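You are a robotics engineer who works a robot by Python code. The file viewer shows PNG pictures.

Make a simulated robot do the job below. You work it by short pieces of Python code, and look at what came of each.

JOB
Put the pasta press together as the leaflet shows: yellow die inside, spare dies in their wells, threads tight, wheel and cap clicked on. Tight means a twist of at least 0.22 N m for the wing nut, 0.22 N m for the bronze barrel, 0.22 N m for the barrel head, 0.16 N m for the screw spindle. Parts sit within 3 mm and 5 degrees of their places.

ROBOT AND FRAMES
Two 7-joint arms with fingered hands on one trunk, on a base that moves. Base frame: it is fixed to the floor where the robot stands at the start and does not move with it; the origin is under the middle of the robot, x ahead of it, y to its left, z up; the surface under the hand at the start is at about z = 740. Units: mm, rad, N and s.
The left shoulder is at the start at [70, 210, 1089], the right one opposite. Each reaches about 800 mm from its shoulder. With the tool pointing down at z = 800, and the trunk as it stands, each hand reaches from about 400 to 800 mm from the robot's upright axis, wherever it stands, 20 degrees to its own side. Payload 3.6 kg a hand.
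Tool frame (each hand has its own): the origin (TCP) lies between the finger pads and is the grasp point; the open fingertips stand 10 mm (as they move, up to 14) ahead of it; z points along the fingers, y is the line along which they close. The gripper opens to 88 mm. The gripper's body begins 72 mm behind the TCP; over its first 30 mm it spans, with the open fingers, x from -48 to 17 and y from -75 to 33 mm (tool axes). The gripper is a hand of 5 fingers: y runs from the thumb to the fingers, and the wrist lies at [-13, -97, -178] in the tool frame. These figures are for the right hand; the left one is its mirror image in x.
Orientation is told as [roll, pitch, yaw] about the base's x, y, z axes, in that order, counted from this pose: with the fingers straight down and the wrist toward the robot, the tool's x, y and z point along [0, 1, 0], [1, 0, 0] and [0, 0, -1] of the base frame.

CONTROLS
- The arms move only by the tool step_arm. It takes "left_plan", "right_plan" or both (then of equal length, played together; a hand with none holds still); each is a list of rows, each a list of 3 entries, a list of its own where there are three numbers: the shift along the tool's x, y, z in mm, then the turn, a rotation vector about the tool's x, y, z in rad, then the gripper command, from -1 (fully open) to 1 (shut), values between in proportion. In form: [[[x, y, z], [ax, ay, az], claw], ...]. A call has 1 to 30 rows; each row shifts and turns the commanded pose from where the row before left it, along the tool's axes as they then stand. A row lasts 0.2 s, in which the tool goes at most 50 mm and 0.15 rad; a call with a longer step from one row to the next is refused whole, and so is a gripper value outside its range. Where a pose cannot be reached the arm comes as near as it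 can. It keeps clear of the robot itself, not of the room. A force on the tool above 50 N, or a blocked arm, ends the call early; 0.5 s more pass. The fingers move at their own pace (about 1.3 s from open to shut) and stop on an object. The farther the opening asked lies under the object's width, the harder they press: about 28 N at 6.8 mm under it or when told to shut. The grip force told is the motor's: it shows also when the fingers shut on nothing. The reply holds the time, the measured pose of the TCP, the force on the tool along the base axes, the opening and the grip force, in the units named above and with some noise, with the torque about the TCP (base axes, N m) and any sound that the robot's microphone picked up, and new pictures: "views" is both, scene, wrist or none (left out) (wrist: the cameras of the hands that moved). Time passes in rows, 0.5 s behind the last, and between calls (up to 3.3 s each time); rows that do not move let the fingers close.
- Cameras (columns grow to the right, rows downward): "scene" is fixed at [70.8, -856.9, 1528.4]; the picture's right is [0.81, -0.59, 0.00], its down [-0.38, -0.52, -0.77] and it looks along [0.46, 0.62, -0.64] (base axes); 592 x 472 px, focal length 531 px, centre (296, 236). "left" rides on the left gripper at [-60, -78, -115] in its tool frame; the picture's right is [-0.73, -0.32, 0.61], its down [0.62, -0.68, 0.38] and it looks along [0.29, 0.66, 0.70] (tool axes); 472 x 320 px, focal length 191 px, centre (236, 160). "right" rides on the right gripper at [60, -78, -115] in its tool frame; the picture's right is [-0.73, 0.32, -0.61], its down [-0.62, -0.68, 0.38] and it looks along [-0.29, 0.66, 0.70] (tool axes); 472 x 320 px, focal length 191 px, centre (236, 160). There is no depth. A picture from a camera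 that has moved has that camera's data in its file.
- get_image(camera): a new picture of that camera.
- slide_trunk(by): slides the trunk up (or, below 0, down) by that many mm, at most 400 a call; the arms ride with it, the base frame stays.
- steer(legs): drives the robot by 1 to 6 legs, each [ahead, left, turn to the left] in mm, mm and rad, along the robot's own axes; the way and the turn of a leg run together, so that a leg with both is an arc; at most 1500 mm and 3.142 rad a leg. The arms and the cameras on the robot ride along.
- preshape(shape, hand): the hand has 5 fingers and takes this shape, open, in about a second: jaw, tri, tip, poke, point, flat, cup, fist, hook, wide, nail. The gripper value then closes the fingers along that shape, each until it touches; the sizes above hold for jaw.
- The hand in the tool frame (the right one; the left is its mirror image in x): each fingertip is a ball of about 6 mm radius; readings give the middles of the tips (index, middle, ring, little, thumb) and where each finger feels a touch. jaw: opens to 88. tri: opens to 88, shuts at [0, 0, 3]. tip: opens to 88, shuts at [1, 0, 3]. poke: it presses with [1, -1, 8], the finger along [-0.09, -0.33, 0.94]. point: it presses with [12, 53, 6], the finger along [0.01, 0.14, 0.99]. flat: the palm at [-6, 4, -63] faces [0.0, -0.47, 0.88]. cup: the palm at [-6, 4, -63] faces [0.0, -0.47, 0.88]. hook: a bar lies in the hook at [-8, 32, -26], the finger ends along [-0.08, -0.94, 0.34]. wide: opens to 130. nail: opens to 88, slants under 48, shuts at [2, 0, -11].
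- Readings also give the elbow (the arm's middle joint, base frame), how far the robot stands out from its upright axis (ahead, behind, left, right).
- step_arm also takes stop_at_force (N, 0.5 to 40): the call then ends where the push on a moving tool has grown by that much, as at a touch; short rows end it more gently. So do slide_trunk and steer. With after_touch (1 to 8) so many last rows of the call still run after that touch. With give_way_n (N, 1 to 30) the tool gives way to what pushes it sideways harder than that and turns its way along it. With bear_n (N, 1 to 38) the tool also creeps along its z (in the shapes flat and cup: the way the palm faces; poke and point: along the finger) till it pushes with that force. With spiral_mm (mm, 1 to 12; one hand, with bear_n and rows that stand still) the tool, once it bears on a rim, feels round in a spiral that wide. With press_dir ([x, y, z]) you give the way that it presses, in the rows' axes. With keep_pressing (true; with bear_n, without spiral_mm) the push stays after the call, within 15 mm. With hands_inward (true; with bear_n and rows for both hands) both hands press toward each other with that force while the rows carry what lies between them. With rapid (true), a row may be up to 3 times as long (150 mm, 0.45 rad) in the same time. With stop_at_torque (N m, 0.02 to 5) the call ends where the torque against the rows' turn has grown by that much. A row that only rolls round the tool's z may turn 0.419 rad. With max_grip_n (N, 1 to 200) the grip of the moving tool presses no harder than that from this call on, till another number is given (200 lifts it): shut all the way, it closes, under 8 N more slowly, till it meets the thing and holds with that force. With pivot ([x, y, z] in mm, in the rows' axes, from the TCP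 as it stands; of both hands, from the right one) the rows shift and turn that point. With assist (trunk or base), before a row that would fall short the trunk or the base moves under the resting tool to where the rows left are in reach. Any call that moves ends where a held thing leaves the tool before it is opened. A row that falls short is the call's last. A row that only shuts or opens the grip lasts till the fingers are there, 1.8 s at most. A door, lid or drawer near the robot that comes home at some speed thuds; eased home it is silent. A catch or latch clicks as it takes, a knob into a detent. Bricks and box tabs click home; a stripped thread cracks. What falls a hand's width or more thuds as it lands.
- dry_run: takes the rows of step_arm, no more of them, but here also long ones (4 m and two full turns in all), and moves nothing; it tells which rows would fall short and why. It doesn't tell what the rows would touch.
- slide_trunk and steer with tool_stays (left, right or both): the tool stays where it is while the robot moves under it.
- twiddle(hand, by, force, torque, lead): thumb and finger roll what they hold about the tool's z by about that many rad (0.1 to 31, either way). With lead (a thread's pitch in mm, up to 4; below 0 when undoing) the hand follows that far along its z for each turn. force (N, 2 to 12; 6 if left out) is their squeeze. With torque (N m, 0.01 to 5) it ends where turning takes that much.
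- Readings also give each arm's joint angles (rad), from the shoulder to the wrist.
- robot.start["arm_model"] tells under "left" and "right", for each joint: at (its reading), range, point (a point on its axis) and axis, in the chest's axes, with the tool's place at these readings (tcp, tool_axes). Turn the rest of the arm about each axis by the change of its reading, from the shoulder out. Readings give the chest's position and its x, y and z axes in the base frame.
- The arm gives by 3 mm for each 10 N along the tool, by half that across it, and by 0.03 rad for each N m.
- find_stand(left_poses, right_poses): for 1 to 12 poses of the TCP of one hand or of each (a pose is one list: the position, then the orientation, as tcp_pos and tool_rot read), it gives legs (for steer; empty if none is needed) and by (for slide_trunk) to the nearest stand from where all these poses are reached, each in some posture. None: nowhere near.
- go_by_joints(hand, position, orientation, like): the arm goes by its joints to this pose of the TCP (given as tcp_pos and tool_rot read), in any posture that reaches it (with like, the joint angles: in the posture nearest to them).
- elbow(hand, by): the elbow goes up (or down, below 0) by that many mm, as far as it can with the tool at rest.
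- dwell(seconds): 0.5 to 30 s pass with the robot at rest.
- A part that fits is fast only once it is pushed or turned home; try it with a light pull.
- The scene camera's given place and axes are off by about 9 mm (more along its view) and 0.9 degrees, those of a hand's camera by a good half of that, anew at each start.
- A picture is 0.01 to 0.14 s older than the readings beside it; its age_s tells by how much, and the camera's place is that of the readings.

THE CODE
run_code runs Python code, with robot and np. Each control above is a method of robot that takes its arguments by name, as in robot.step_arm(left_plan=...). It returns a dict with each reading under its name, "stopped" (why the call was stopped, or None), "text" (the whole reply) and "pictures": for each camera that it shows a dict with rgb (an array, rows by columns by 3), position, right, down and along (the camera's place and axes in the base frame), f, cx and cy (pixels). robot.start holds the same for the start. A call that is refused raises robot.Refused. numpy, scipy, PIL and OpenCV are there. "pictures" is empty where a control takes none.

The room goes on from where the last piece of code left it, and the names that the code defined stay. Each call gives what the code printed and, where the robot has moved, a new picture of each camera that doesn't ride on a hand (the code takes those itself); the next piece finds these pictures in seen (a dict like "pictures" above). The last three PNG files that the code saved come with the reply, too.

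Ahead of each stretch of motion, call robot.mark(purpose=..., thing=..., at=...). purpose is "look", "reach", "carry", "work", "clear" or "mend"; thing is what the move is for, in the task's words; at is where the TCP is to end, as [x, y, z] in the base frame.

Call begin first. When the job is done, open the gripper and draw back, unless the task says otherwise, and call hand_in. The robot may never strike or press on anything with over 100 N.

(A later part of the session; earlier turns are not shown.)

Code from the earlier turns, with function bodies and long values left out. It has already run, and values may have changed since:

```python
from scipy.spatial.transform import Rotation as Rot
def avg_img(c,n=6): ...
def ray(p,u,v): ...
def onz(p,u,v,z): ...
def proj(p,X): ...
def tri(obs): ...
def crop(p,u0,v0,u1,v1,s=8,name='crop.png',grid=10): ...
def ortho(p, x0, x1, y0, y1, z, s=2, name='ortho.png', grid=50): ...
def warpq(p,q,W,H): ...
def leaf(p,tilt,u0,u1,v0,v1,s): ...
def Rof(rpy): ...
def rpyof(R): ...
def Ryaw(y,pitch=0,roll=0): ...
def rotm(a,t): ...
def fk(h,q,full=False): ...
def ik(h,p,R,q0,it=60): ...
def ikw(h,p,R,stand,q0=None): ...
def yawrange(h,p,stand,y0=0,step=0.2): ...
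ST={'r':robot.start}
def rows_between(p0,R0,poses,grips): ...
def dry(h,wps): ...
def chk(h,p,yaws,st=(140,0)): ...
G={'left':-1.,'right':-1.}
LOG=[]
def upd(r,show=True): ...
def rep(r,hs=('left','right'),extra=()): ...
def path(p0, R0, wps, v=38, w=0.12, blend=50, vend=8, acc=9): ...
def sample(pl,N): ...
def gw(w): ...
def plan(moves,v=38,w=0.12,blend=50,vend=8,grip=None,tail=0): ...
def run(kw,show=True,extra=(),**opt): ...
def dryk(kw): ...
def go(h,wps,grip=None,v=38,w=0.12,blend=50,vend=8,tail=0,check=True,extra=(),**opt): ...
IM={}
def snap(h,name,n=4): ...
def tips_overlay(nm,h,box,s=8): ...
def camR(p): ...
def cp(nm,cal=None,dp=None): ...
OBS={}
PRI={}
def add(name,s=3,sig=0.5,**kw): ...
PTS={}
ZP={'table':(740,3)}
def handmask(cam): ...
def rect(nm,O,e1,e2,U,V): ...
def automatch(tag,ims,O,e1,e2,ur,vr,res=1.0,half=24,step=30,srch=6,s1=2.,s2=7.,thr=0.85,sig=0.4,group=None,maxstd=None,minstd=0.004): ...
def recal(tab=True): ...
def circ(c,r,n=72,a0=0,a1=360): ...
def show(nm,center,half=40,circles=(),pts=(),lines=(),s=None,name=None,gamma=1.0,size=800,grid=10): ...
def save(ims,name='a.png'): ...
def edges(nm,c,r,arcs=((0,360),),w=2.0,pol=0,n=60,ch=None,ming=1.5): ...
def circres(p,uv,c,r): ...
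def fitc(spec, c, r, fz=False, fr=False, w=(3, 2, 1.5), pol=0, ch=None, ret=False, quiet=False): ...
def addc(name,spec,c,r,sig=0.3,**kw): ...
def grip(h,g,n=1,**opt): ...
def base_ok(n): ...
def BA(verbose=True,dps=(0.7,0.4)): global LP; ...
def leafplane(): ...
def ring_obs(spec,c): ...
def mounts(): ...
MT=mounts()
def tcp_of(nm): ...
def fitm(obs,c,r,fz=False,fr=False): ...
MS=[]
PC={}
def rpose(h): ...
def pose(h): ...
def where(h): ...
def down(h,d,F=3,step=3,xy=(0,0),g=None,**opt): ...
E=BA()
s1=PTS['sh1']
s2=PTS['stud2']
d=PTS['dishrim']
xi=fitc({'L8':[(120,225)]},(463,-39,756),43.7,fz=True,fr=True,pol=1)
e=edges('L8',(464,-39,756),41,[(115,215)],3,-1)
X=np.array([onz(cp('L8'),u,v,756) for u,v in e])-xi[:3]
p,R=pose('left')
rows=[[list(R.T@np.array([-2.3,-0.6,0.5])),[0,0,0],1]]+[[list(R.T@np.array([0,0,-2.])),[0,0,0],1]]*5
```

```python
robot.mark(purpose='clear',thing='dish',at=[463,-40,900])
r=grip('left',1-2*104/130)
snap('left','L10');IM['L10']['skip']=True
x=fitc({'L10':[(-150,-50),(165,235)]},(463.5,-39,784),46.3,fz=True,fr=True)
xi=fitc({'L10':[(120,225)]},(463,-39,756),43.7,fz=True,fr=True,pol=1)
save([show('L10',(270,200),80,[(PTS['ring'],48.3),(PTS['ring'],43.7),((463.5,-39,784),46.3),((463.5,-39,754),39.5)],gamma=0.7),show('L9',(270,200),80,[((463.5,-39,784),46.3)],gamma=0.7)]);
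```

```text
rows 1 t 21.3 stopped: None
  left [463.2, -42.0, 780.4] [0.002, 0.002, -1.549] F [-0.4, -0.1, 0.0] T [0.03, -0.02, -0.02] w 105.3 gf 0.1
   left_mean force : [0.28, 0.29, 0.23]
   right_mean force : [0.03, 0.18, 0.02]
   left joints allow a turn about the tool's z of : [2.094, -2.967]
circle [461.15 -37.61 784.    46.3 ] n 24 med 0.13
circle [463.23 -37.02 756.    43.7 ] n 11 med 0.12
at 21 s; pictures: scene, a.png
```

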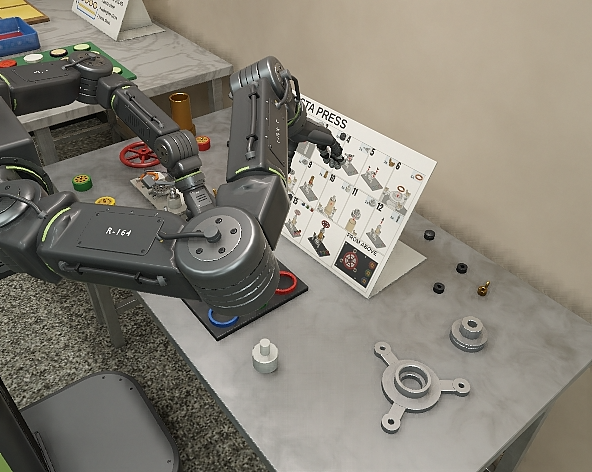

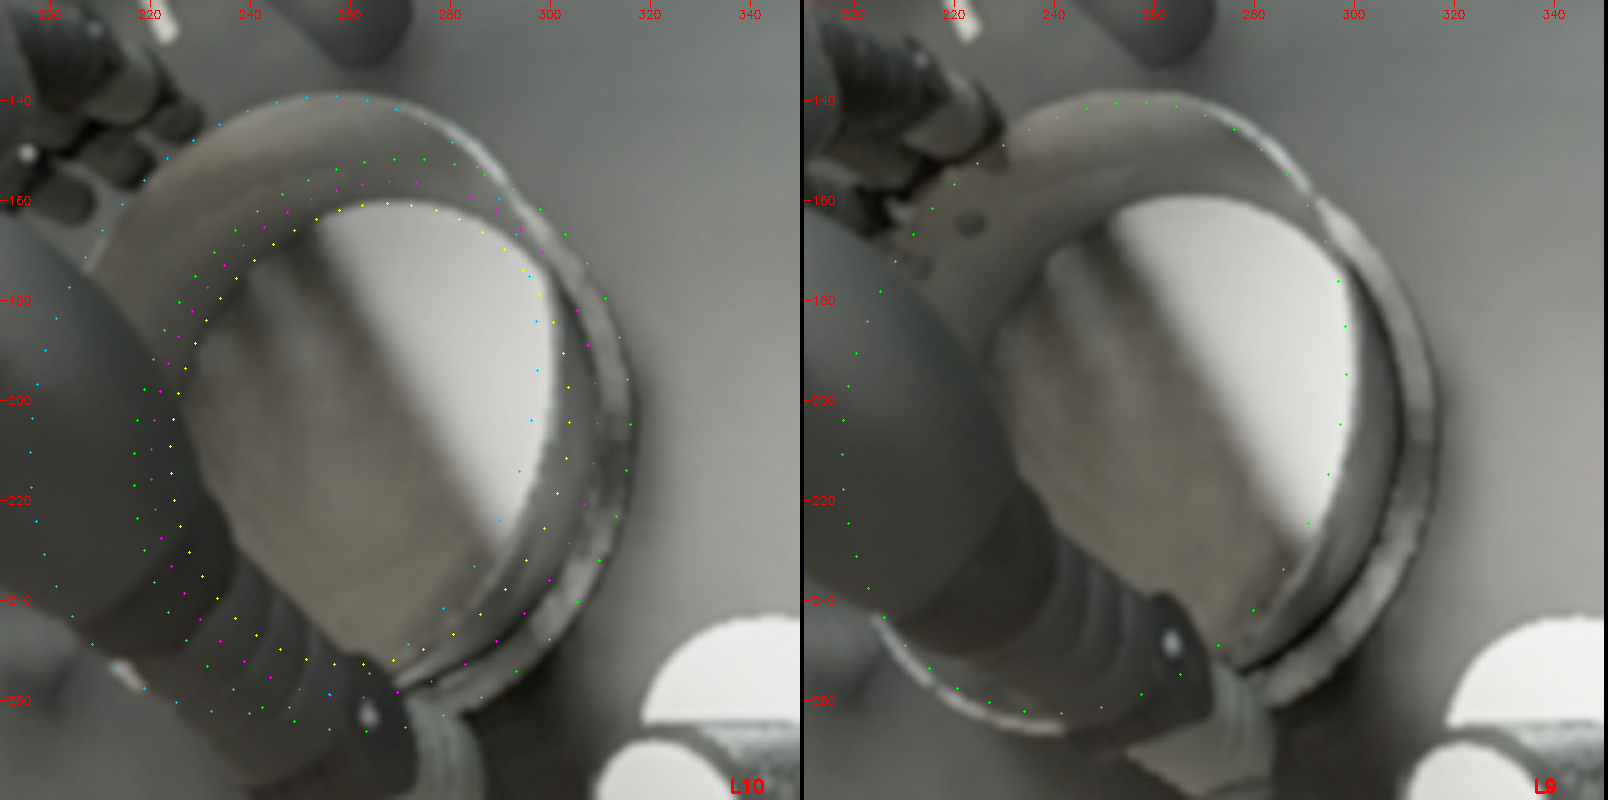

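```python
KF={}
def kf_predict(h,rows,loose=False):
    if h not in KF:return
    p,R,vp,vr=KF[h];d=0;a=0
    for s_,t_,g in rows:
        p=p+R@np.array(s_,float);R=R@Rot.from_rotvec(t_).as_matrix();d+=np.linalg.norm(s_);a+=np.linalg.norm(t_)
    KF[h]=(p,R,vp+(100 if loose else min(0.15+0.004*d+0.5*a,0.9)**2),vr+(1e4 if loose else min(0.4+0.01*d+2*a,3)**2))
FZ={}
def pose(h):
    key=len(LOG)
    if PC.get(h,(None,))[0]!=key:
        p=robot.get_image(camera=h)['pictures'][h];P_,R=rpose(h);s2=np.array([-1,1,1]);sg=s2 if h=='right' else np.ones(3)
        t=R.T@(p['position']-P_);Rc=R.T@camR(p);MS.append((t*sg,np.diag(sg)@Rc@np.diag(sg)))
        t=np.array([-60.,-78,-115]);Rc=Rot.from_matrix(np.array([m[1] for m in MS])).mean().as_matrix()
        MT['left']=(t,Rc);MT['right']=(t*s2,np.diag(s2)@Rc@np.diag(s2))
        t,Rc=MT[h];R2=camR(p)@Rc.T;P2=p['position']-R2@t
        pm=(P_+P2)/2;Rm=Rot.from_matrix(np.array([R,R2])).mean().as_matrix();mp,mr=0.55**2,1.7**2
        f=np.array(ST['r'][h+'_wrist_force']);df=np.linalg.norm(f-FZ.get(h,f));FZ[h]=f
        if h in KF:
            p0,R0_,vp,vr=KF[h];vp+=(0.3*max(0,df-1))**2;vr+=(0.7*max(0,df-1))**2
            if np.linalg.norm(pm-p0)>4*np.sqrt(vp+mp):vp=100
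            rv=Rot.from_matrix(R0_.T@Rm).as_rotvec()
            if 1000*np.linalg.norm(rv)>4*np.sqrt(vr+mr):vr=1e4
            k=vp/(vp+mp);kr=vr/(vr+mr)
            KF[h]=(p0+k*(pm-p0),R0_@Rot.from_rotvec(kr*rv).as_matrix(),(1-k)*vp,(1-kr)*vr)
        else:KF[h]=(pm,Rm,mp,mr)
        PC[h]=(key,)
    return KF[h][0].copy(),KF[h][1].copy()
def call(name,**kw):
    r=upd(getattr(robot,name)(**kw))
    for h in KF:kf_predict(h,[],loose=name!='dwell' and name!='preshape')
    return r
def run(kw,show=True,extra=(),**opt):
    N=len(next(iter(kw.values()))); nch=int(np.ceil(N/30)); c=int(np.ceil(N/nch))
    for i in range(0,N,c):
        r=upd(robot.step_arm(**{k:v[i:i+c] for k,v in kw.items()},**opt))
        loose=bool(r['stopped']) or any(k in opt for k in('bear_n','give_way_n','assist'))
        for h in('left','right'):
            v=kw.get(h+'_plan');kf_predict(h,v[i:i+c] if v else [],loose and v is not None)
            if v:G[h]=v[i:i+c][-1][2]
        if r['stopped']:break
    if show: print('rows',N,end=' '); rep(r,[k[:-5] for k in kw],extra)
    return r
def rep(r,hs=('left','right'),extra=()):
    print('t',r.get('t'),'stopped:',r.get('stopped'))
    for h in hs:
        if h+'_tcp_pos' in r: print(' ',h,r[h+'_tcp_pos'],r[h+'_tool_rot'],'F',r[h+'_wrist_force'],'T',r[h+'_ft_torque'],'w',r[h+'_gripper_width'],'gf',r[h+'_grasp_force'])
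    known=('stopped','text','t','pictures','trunk travel left (down, up)','robot x, y, heading','stands out','chest position','chest axes')
    for k,v in r.items():
        if k in known or k.startswith('stopped in'): continue
        if any(k.startswith(o) for o in('left','right') if o not in hs) and 'touch' not in k:continue
        kk=k.replace('left_','').replace('right_','')
        if kk in('tcp_pos','tool_rot','wrist_force','ft_torque','gripper_width','grasp_force','shape','fingertips','joint angles','elbow') and kk not in extra: continue
        print('  ',k,':',v)
def snap(h,name,n=4,skip=True):
    p=avg_img(h,n); p['cam']=h;p['skip']=skip
    if h!='scene':
        P_,R=pose(h);t,Rc=MT[h];Rw=R@Rc;p['tcp']=(P_,R);p['position']=P_+R@t;p['right'],p['down'],p['along']=Rw.T
        p['tips']=np.array(ST['r'][h+'_fingertips'])
    IM[name]=p; return p
pose('left');pose('right')
# older pictures: average their two noisy poses
for k,p in IM.items():
    if p['cam']!='scene' and k in('L0','L1','L2','L3','L4','L5','L6','R0','R1'):
        P_,R=p['tcp'];P2,R2=tcp_of(k);P_=(P_+P2)/2;R=Rot.from_matrix(np.array([R,R2])).mean().as_matrix()
        t,Rc=MT[p['cam']];p['tcp']=(P_,R);p['position']=P_+R@t;p['right'],p['down'],p['along']=(R@Rc).T;p.pop('R',None)
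BA.__defaults__=(True,(1.6,0.55))
OBS['sp1'].pop('L0');OBS['sp1'].pop('L1')
for k in('L7','L8'):
    for n,c_ in(('sh1',{'L7':(419.26,34.42,813.71),'L8':(418.91,34.49,813.71)}),('stud1',{'L7':(419.09,34.31,845.87),'L8':(418.94,34.49,845.87)})):OBS[n][k]=tuple(proj(cp(k),c_[k]))+(0.4,)
ZP['plate']=(752,3)
E=BA()
x=fitc({'L3':None,'L4':None},PTS['sp1'],10,fz=True,w=(4,2,1.5));xh=fitc({'L3':None,'L4':None},x[:3],4.3,fz=True,pol=1)
save([show(k,x[:3],22,[(x[:3],x[3]),(xh[:3],xh[3]),((x[0],x[1],740),x[3])],gamma=0.5,size=600) for k in('L2','L3','L4')])
for n in('ring','sh1','stud0','stud1','stud2','sp1'):print(n,PTS[n])
```

```text
Traceback (most recent call last):
  File "code28", line 62, in <module>
    pose('left');pose('right')
    ~~~~^^^^^^^^
  File "code28", line 29, in pose
    return KF[h][0].copy(),KF[h][1].copy()
           ~~^^^
KeyError: 'left'
at 21 s; pictures: none, as the robot has not moved
```

```python
PC.clear();pose('left');pose('right')
for k,p in IM.items():
    if p['cam']!='scene' and k in('L0','L1','L2','L3','L4','L5','L6','R0','R1'):
        P_,R=p['tcp'];P2,R2=tcp_of(k);P_=(P_+P2)/2;R=Rot.from_matrix(np.array([R,R2])).mean().as_matrix()
        t,Rc=MT[p['cam']];p['tcp']=(P_,R);p['position']=P_+R@t;p['right'],p['down'],p['along']=(R@Rc).T;p.pop('R',None)
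BA.__defaults__=(True,(1.6,0.55))
OBS['sp1'].pop('L0');OBS['sp1'].pop('L1')
for k in('L7','L8'):
    for n,c_ in(('sh1',{'L7':(419.26,34.42,813.71),'L8':(418.91,34.49,813.71)}),('stud1',{'L7':(419.09,34.31,845.87),'L8':(418.94,34.49,845.87)})):OBS[n][k]=tuple(proj(cp(k),c_[k]))+(0.4,)
ZP['plate']=(752,3)
E=BA()
x=fitc({'L3':None,'L4':None},PTS['sp1'],10,fz=True,w=(4,2,1.5));xh=fitc({'L3':None,'L4':None},x[:3],4.3,fz=True,pol=1)
save([show(k,x[:3],22,[(x[:3],x[3]),(xh[:3],xh[3]),((x[0],x[1],740),x[3])],gamma=0.5,size=600) for k in('L2','L3','L4')])
for n in('ring','sh1','stud0','stud1','stud2','sp1'):print(n,PTS[n])
```

```text
left [-1.49  2.23 -5.73 -4.26  1.29 -0.97] +- [2.29 2.14 2.66 1.23 1.07 1.28]
right [ 2.15  6.89 -0.3  -0.32  3.03  9.69] +- [3.25 2.95 2.83 1.9  1.56 1.45]
scene [-0.45 25.52 -2.39  0.05 -4.27 15.46] +- [2.93 2.84 3.17 3.61 3.52 4.39]
{'bolt': (754.2, 1.7), 'plate': (753.2, 1.6), 'sptop': (749.0, 2.2), 'stud': (845.1, 1.6), 'table': (739.2, 1.7), 'tray': (744.3, 1.9)} 110 pts [712.68  -0.07   0.58]
{'L0': (40, 0.1), 'L1': (35, 0.05), 'L2': (3, 0.28), 'L3': (2, 0.17), 'L5': (44, 0.21), 'L6': (7, 0.19), 'L7': (3, 0.19), 'L8': (3, 0.2), 'R0': (73, 0.06), 'R1': (63, 0.05), 'S0': (61, 0.06), 'S1': (43, 0.06)}
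circle [757.12 331.06 749.04  10.82] n 112 med 0.35
circle [757.2  331.07 749.04   4.03] n 120 med 0.2
ring [463.38 -38.77 755.14]
sh1 [419.87  33.8  813.08]
stud0 [548.23 -36.65 845.09]
stud1 [419.92  33.7  845.07]
stud2 [ 421.89 -113.69  845.06]
sp1 [757.06 330.44 749.04]
at 21 s; pictures: a.png
```

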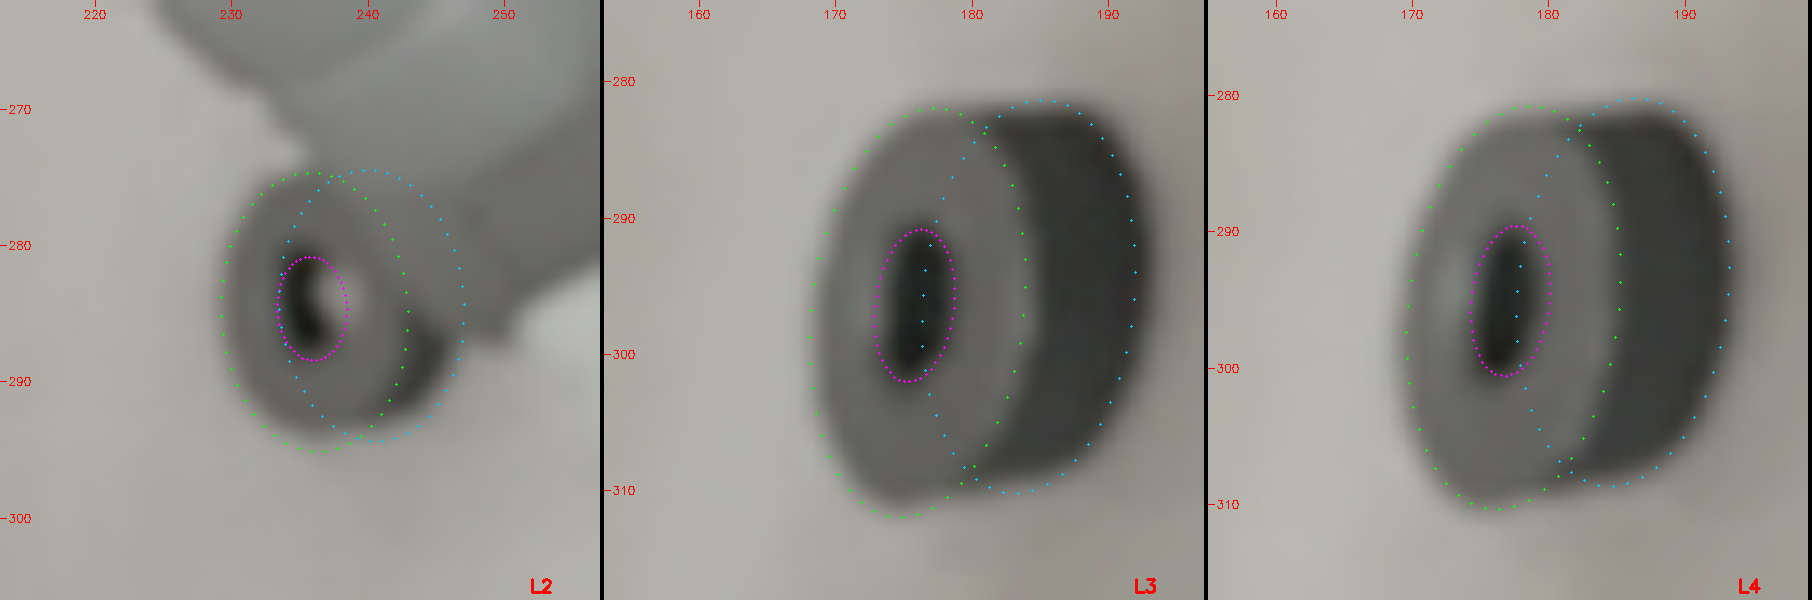

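```python
p,R=pose('left')
robot.mark(purpose='reach',thing='spacer',at=[757,329,751])
go('left',[(p+[0,0,125],R),((560,130,915),Ryaw(-0.8)),((745,320,880),Ryaw(0)),((757,328.5,795),Ryaw(0))],blend=[35,80,50])
r=call('preshape',shape='tri',hand='left');G['left']=-1;print(r['left_fingertips'],r['left_gripper_width'])
where('left');snap('left','L11');snap('scene','S11')
x=fitc({'L11':None},(757,330.5,750),4.2,fz=True,pol=1,w=(4,2,1.5))
save([crop(IM['L11'],0,0,472,320,2.5,None,20),show('L11',x[:3],22,[(x[:3],x[3]),(x[:3],11),((x[0],x[1],740),11)],gamma=0.5,size=600)])
```

```text
rows 22 t 26.2 stopped: None
  left [757.4, 329.1, 793.0] [-0.003, 0.006, -0.004] F [-0.4, 0.5, 0.2] T [-0.02, -0.01, -0.01] w 105.3 gf 0.0
   left joints allow a turn about the tool's z of : [0.524, -1.222]
[[-7.1, 48.1, 3.8], [6.8, 49.7, 2.9], [21.5, -5.5, -42.6], [31.0, -7.1, -46.1], [-0.2, -51.0, 0.9]] 86.9
  > left [757.55 328.98 793.73] [-2.14  4.33 -1.73]
circle [756.47 329.7  750.     4.77] n 44 med 0.16
at 27 s; pictures: scene, a.png
```

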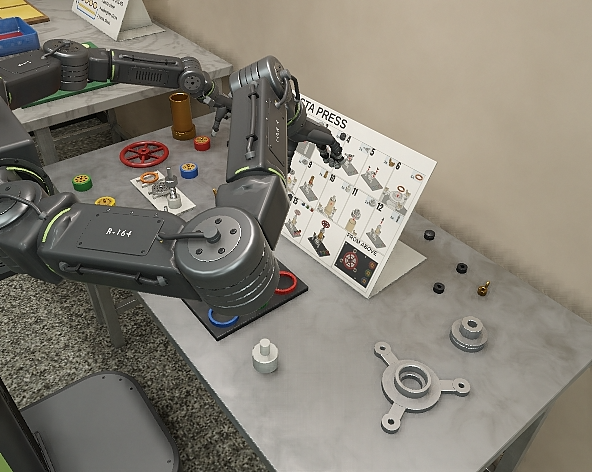

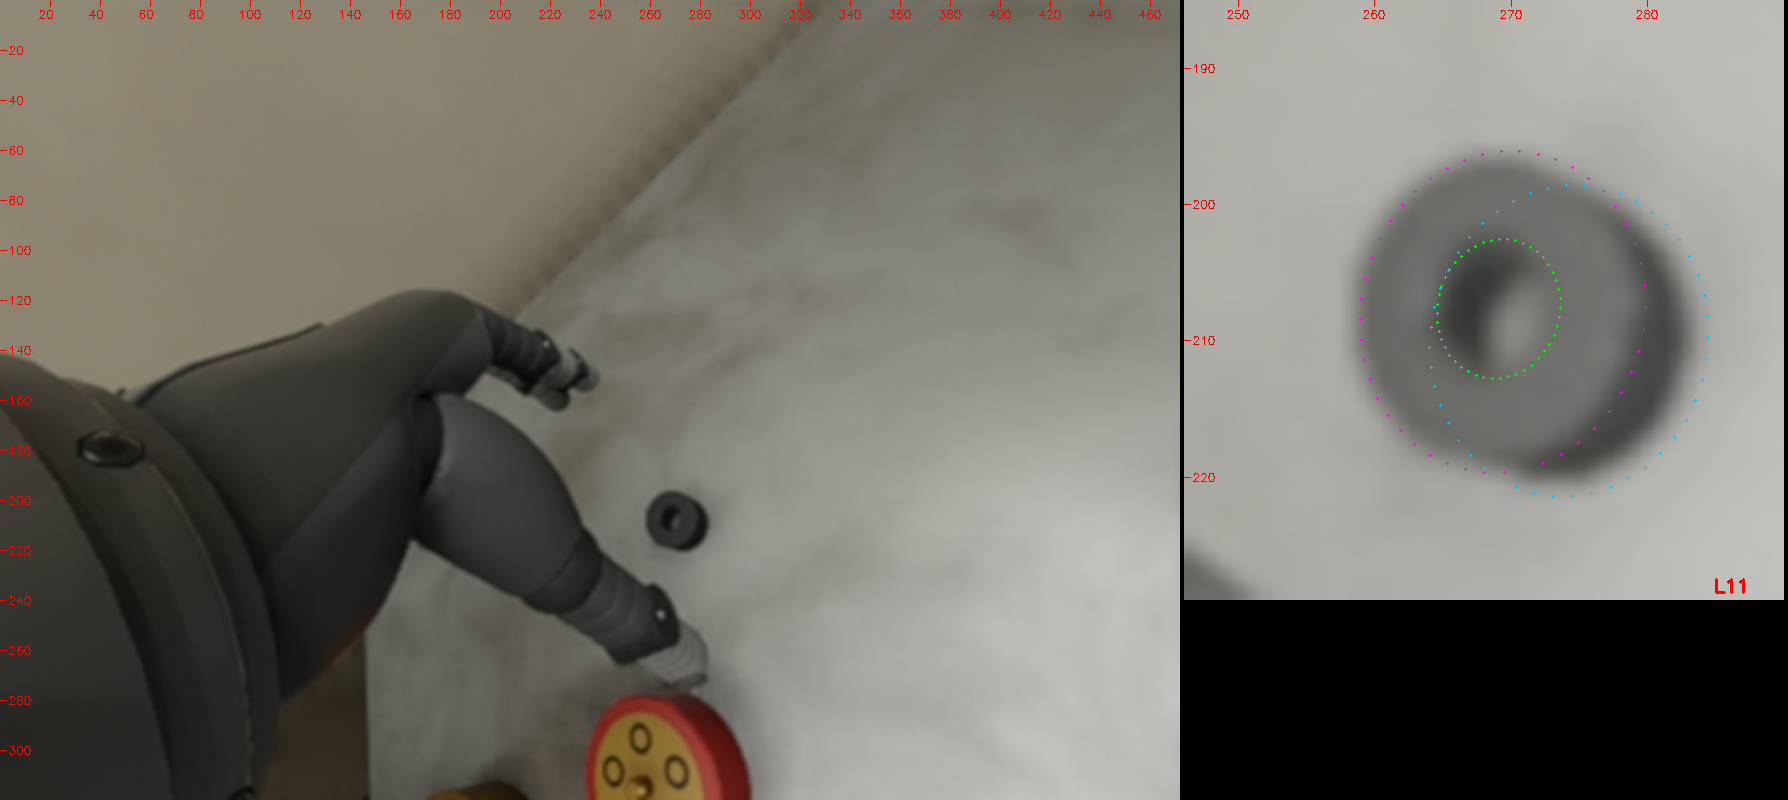

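```python
go('left',[((756.8,330,763),Ryaw(0))],grip=gw(36),v=12,vend=4,extra=('fingertips',))
r=down('left',16,2,2,extra=('fingertips',))
where('left');snap('left','L12')
show('L12',(250,200),60,[((756.8,330,750),10.5)],gamma=0.7,name='a.png');
```

```text
rows 4 t 28.6 stopped: None
  left [756.5, 330.4, 762.7] [-0.002, -0.004, -0.001] F [-0.5, -0.6, 0.2] T [0.03, 0.0, -0.05] w 35.6 gf 0.1
   left_fingertips : [[-6.9, 23.4, 3.2], [7.9, 23.7, 3.0], [20.7, -6.3, -47.3], [29.9, -7.0, -51.4], [0.1, -23.3, 2.5]]
   left joints allow a turn about the tool's z of : [0.175, -1.222]
rows 8 t 30.8 stopped: stopped in row 8 (left hand): the force on the tool changed by as much as was asked; the commanded pose now lies on the row's line, as far along as the tool got
  left [756.5, 330.2, 750.1] [-0.002, -0.004, -0.001] F [0.0, 1.1, 0.3] T [0.01, 0.03, 0.02] w 37.3 gf 0.0
   left_fingertips : [[-7.2, 24.4, 3.2], [7.5, 24.1, 2.9], [20.7, -6.3, -47.3], [30.7, -6.8, -52.1], [-0.2, -24.4, 1.4]]
   left_touch : [None, None, None, None, [-2.5, -27.9, 10.5]]
   left joints allow a turn about the tool's z of : [0.0, -1.222]
  > left [756.37 330.67 749.98] [-1.88 -3.88 -1.46]
at 31 s; pictures: scene, a.png
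```

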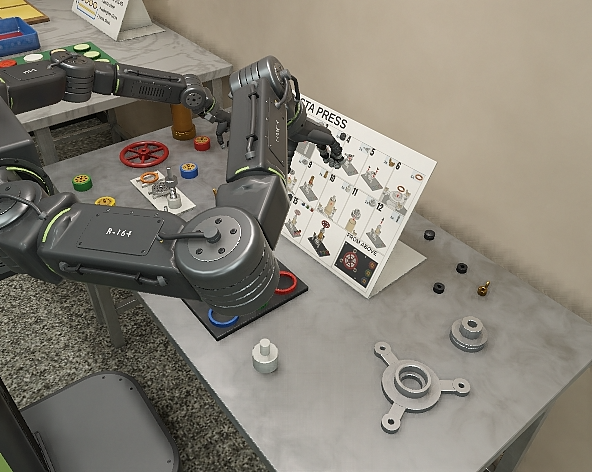

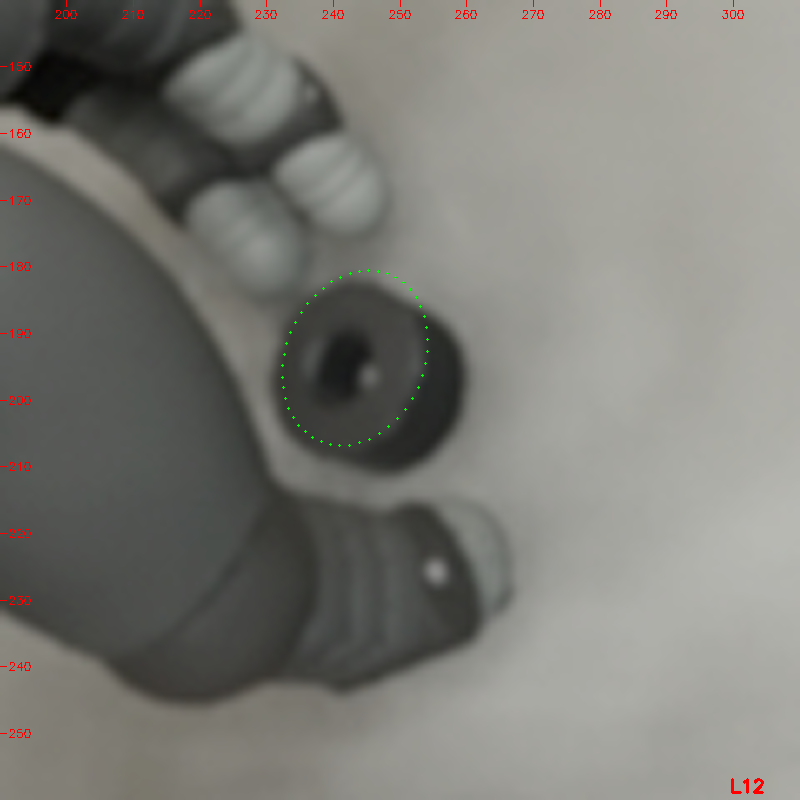

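```python
def pinch(h,F,up=0.0,xy=(0,0),**opt):
    p,R=pose(h)
    rows=([[list(R.T@np.array([xy[0],xy[1],up])),[0,0,0],G[h]]] if up or any(xy) else [])+[[[0,0,0],[0,0,0],1]]
    return run({h+'_plan':rows},max_grip_n=F,extra=('fingertips',),**opt)
r=pinch('left',9,0.8)
where('left');snap('left','L13')
show('L13',(250,200),50,[((756.8,330,750),10.5)],gamma=0.7,name='a.png');
```

```text
rows 2 t 32.5 stopped: None
  left [756.5, 330.2, 750.2] [-0.002, -0.004, -0.001] F [-0.3, 0.1, 0.4] T [-0.04, -0.01, -0.03] w 16.3 gf 9.0
   left_fingertips : [[-7.0, 11.3, 3.0], [7.7, 13.9, 3.0], [21.2, -6.6, -49.6], [30.0, -7.3, -54.3], [0.0, -13.9, 1.8]]
   left_touch : [[-3.8, 8.9, 3.4], [6.7, 10.2, 3.0], None, None, [0.5, -10.3, 2.9]]
   left joints allow a turn about the tool's z of : [0.0, -1.222]
  > left [756.36 330.68 750.44] [-1.86 -4.04 -1.43]
at 33 s; pictures: scene, a.png
```

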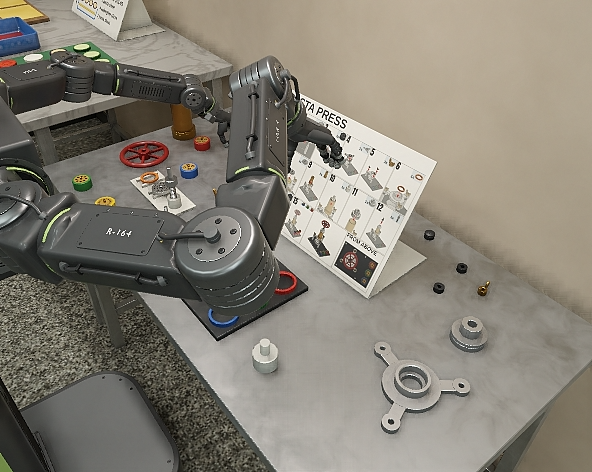

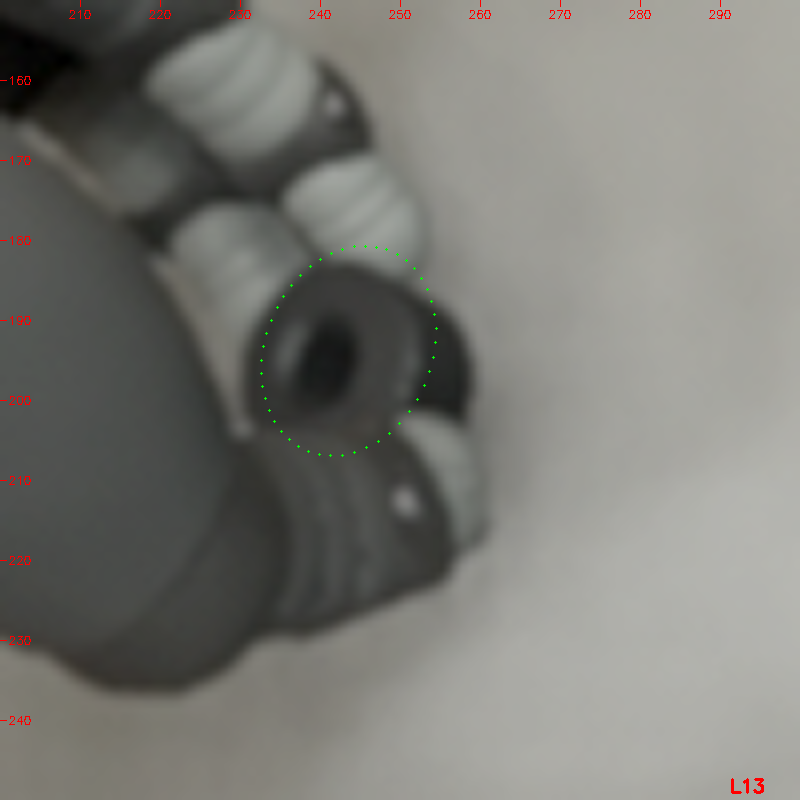

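```python
p,R=pose('left');s1=PTS['stud1'];R_=Ryaw(-1.4);t=s1*[1,1,0]-R_@[2,0,0]
robot.mark(purpose='carry',thing='spacer',at=[t[0],t[1],825])
go('left',[(p+[0,0,40],R),((700,290,885),Ryaw(-0.2)),(t+[10,15,905],Ryaw(-1.35)),(t+[0,0,876],R_)],blend=[20,80,25],vend=5)
where('left');snap('left','L14');
save([crop(IM['L14'],0,0,472,320,2.2,None,20),show('L14',(258,200),36,[(PTS['stud1'],3.1),(PTS['sh1'],10.8)],gamma=0.7)])
```

```text
rows 18 t 36.7 stopped: None
  left [418.4, 32.3, 877.6] [-0.006, 0.002, -1.399] F [0.4, 0.4, 1.1] T [0.0, 0.0, 0.0] w 16.3 gf 9.1
   left_touch : [[-4.1, 8.7, 3.5], [6.8, 10.3, 2.1], None, None, [-0.4, -9.6, 1.8]]
   left joints allow a turn about the tool's z of : [2.967, -2.967]
  > left [418.18  32.53 877.47] [   -4.72     1.67 -1399.26]
at 37 s; pictures: scene, a.png
```

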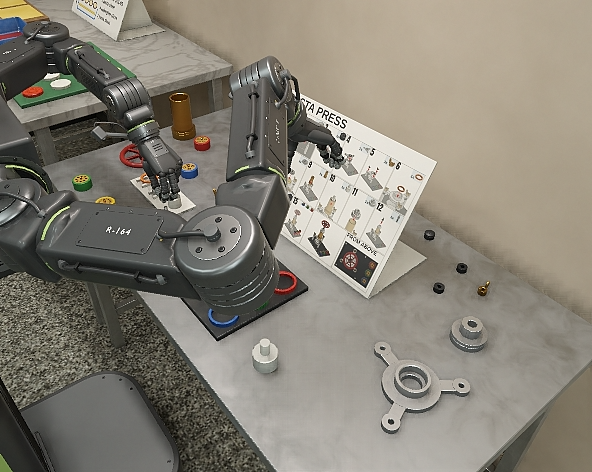

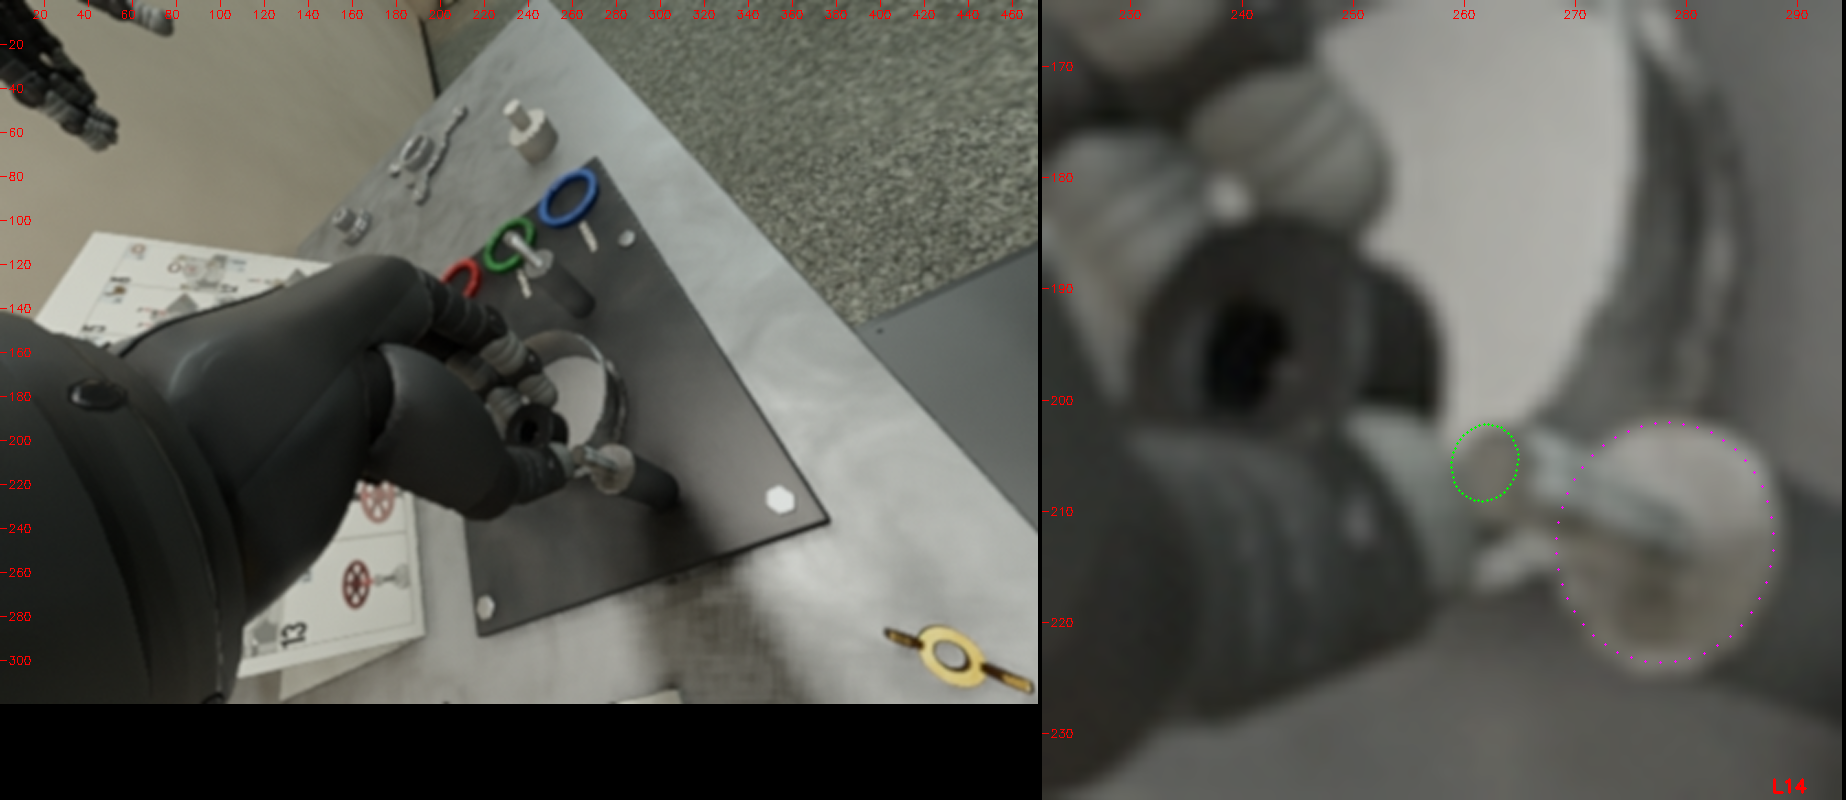

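```python
P_,R=pose('left')
xs=fitc({'L14':[(110,290)]},PTS['sh1'],11,fz=True,fr=True,pol=-1)
xh=fitc({'L14':None},P_+R@[2,0,0.4],4.2,fz=True,pol=1);print(R.T@(xh[:3]-P_))
xo=fitc({'L14':[(-130,30)]},P_+R@[2,0,0.4],10.5,fz=True,fr=True,pol=1);print(R.T@(xo[:3]-P_))
xb=fitc({'L14':[(160,235)]},P_+R@[2,0,10.4],10.2,fz=True,fr=True,pol=1);print(R.T@(xb[:3]-P_))
save([show('L14',(258,200),36,[(xs[:3],xs[3]),(xh[:3],xh[3]),(xo[:3],xo[3]),(xb[:3],xb[3])],gamma=0.5)])
```

```text
circle [419.41  34.07 813.08  11.  ] n 30 med 0.1
circle [420.66  32.72 877.06   3.97] n 53 med 0.15
[2.47 0.24 0.4 ]
circle [420.75  32.51 877.06  10.5 ] n 21 med 0.11
[2.53 0.46 0.4 ]
circle [420.17  32.85 867.06  10.2 ] n 12 med 0.01
[ 2.06  0.04 10.4 ]
at 37 s; pictures: a.png
```

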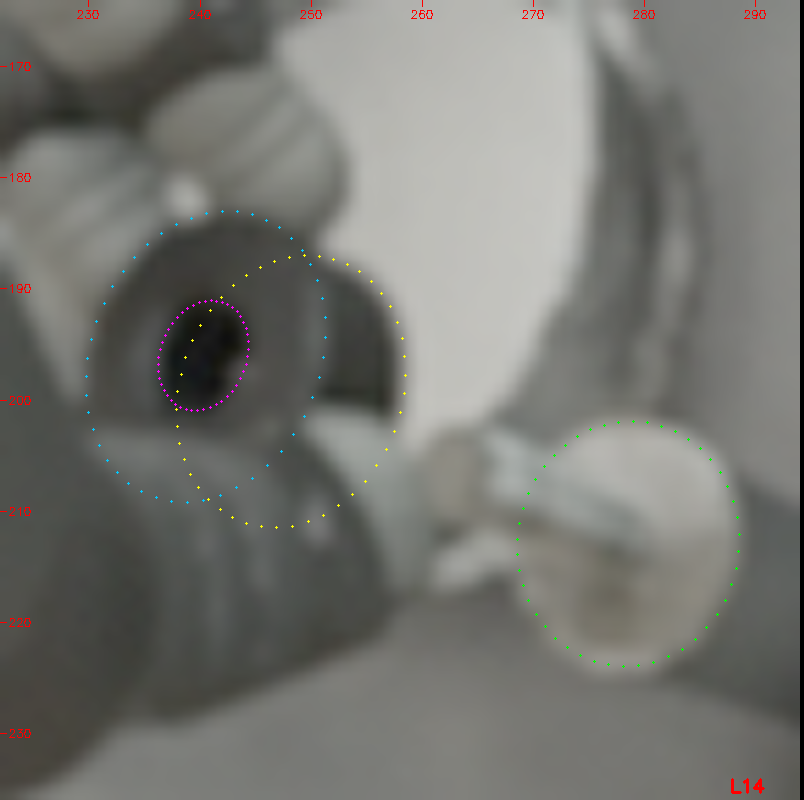

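```python
def lower(h,dxy,d1,d2,F=3,step=4,R1=None,**opt):
    # free approach by d1 (with the sideways correction), then a guarded descent by d2
    p,R=pose(h);R1=R if R1 is None else R1
    if d1>0 or np.linalg.norm(dxy)>0:go(h,[(p+[dxy[0],dxy[1],-d1],R1)],v=15,vend=5,check=False)
    return down(h,d2,F,step,**opt)
r=lower('left',(-0.7,1.1),17,40,2.5)
where('left');snap('left','L15');
save([show('L15',(258,200),36,[(PTS['stud1'],3.1),(PTS['sh1'],10.8)],gamma=0.6)])
```

```text
rows 2 t 37.6 stopped: None
  left [418.0, 33.3, 860.5] [-0.006, 0.0, -1.399] F [-0.1, 0.6, 0.7] T [0.04, -0.01, -0.01] w 16.3 gf 8.8
   left_touch : [[-3.9, 9.0, 2.7], [6.8, 9.8, 3.4], None, None, [0.6, -10.0, 2.5]]
   left joints allow a turn about the tool's z of : [2.967, -2.793]
rows 10 t 40.3 stopped: stopped in row 10 (left hand): the force on the tool changed by as much as was asked; the commanded pose now lies on the row's line, as far along as the tool got
  left [417.9, 33.3, 825.2] [-0.004, 0.002, -1.399] F [-0.2, -0.8, 0.2] T [-0.02, -0.01, 0.0] w 15.8 gf 8.7
   left_touch : [[-3.8, 7.9, 3.0], [7.5, 10.2, 2.8], None, None, [1.8, -11.1, 2.0]]
   left joints allow a turn about the tool's z of : [3.142, -0.873]
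  > left [417.48  33.23 824.82] [   -5.48     1.7  -1398.79]
at 40 s; pictures: scene, a.png
```

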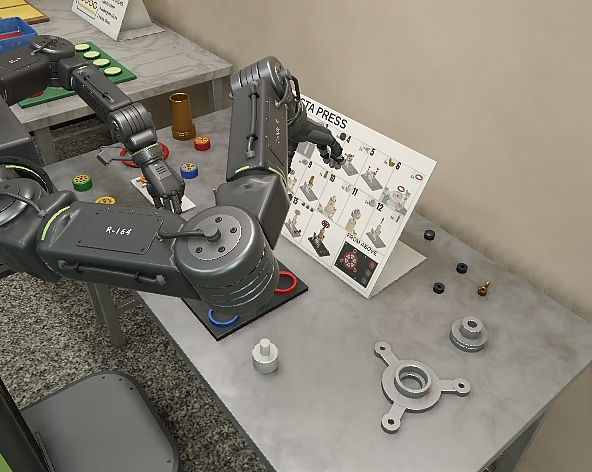

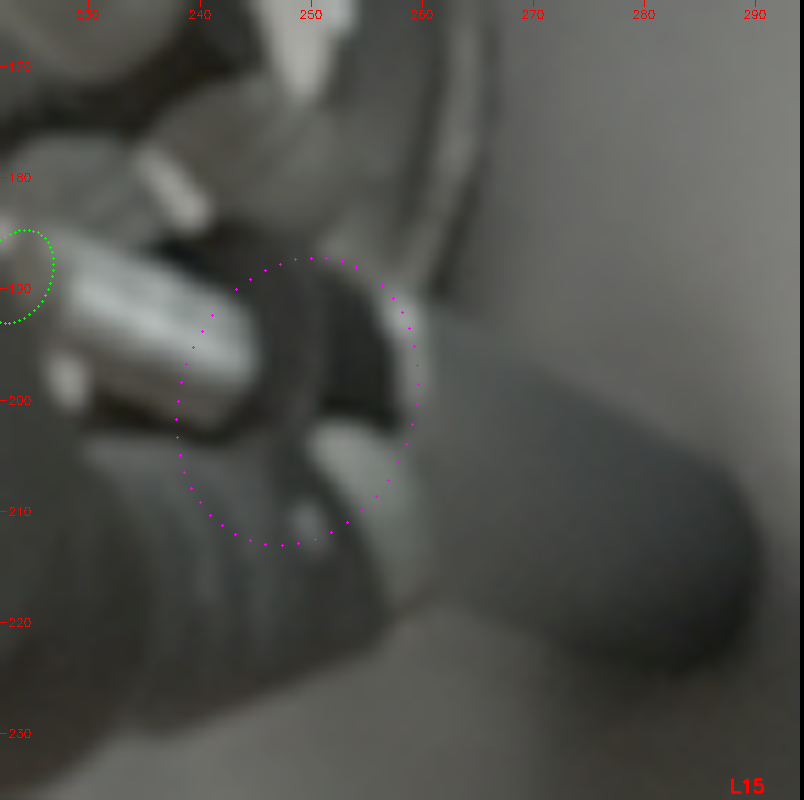

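```python
robot.mark(purpose='clear',thing='spacer',at=[425,330,935])
grip('left',gw(34),show=False)
p,R=pose('left')
go('left',[(p+[0,0,80],R),((425,330,935),Ryaw(-1.1))],blend=35,grip=(gw(50),0.8))
snap('left','L16');S=cp('S0')
for n,(u,v,z) in dict(cap=(429.5,233.3,752),sp2=(439.3,286.6,750),sp3=(462.3,266.7,750),wn=(483.2,289.5,750),head=(472.4,324.1,780),h1=(382.6,348.1,750),h2=(461.2,385.5,750),h3=(391,421.6,750),spid=(413,378.5,768),pist=(265.3,341.7,798)).items():print(n,onz(S,u,v,z))
crop(IM['L16'],0,0,472,320,3.5,'a.png',20);
```

```text
rows 13 t 45.2 stopped: None
  left [424.6, 330.3, 933.9] [0.002, -0.007, -1.102] F [-0.7, -0.9, -0.8] T [-0.01, -0.02, 0.03] w 48.1 gf 0.3
   left joints allow a turn about the tool's z of : [0.524, -1.047]
cap [ 905.98 -292.63  752.  ]
sp2 [ 792.89 -420.06  750.  ]
sp3 [ 879.24 -409.43  750.  ]
wn [ 859.25 -479.29  750.  ]
head [ 739.54 -537.6   780.  ]
h1 [ 587.48 -463.6   750.  ]
h2 [ 639.31 -601.35  750.  ]
h3 [ 494.06 -577.53  750.  ]
spid [ 571.67 -549.15  768.  ]
pist [ 403.18 -356.89  798.  ]
at 45 s; pictures: scene, a.png
```

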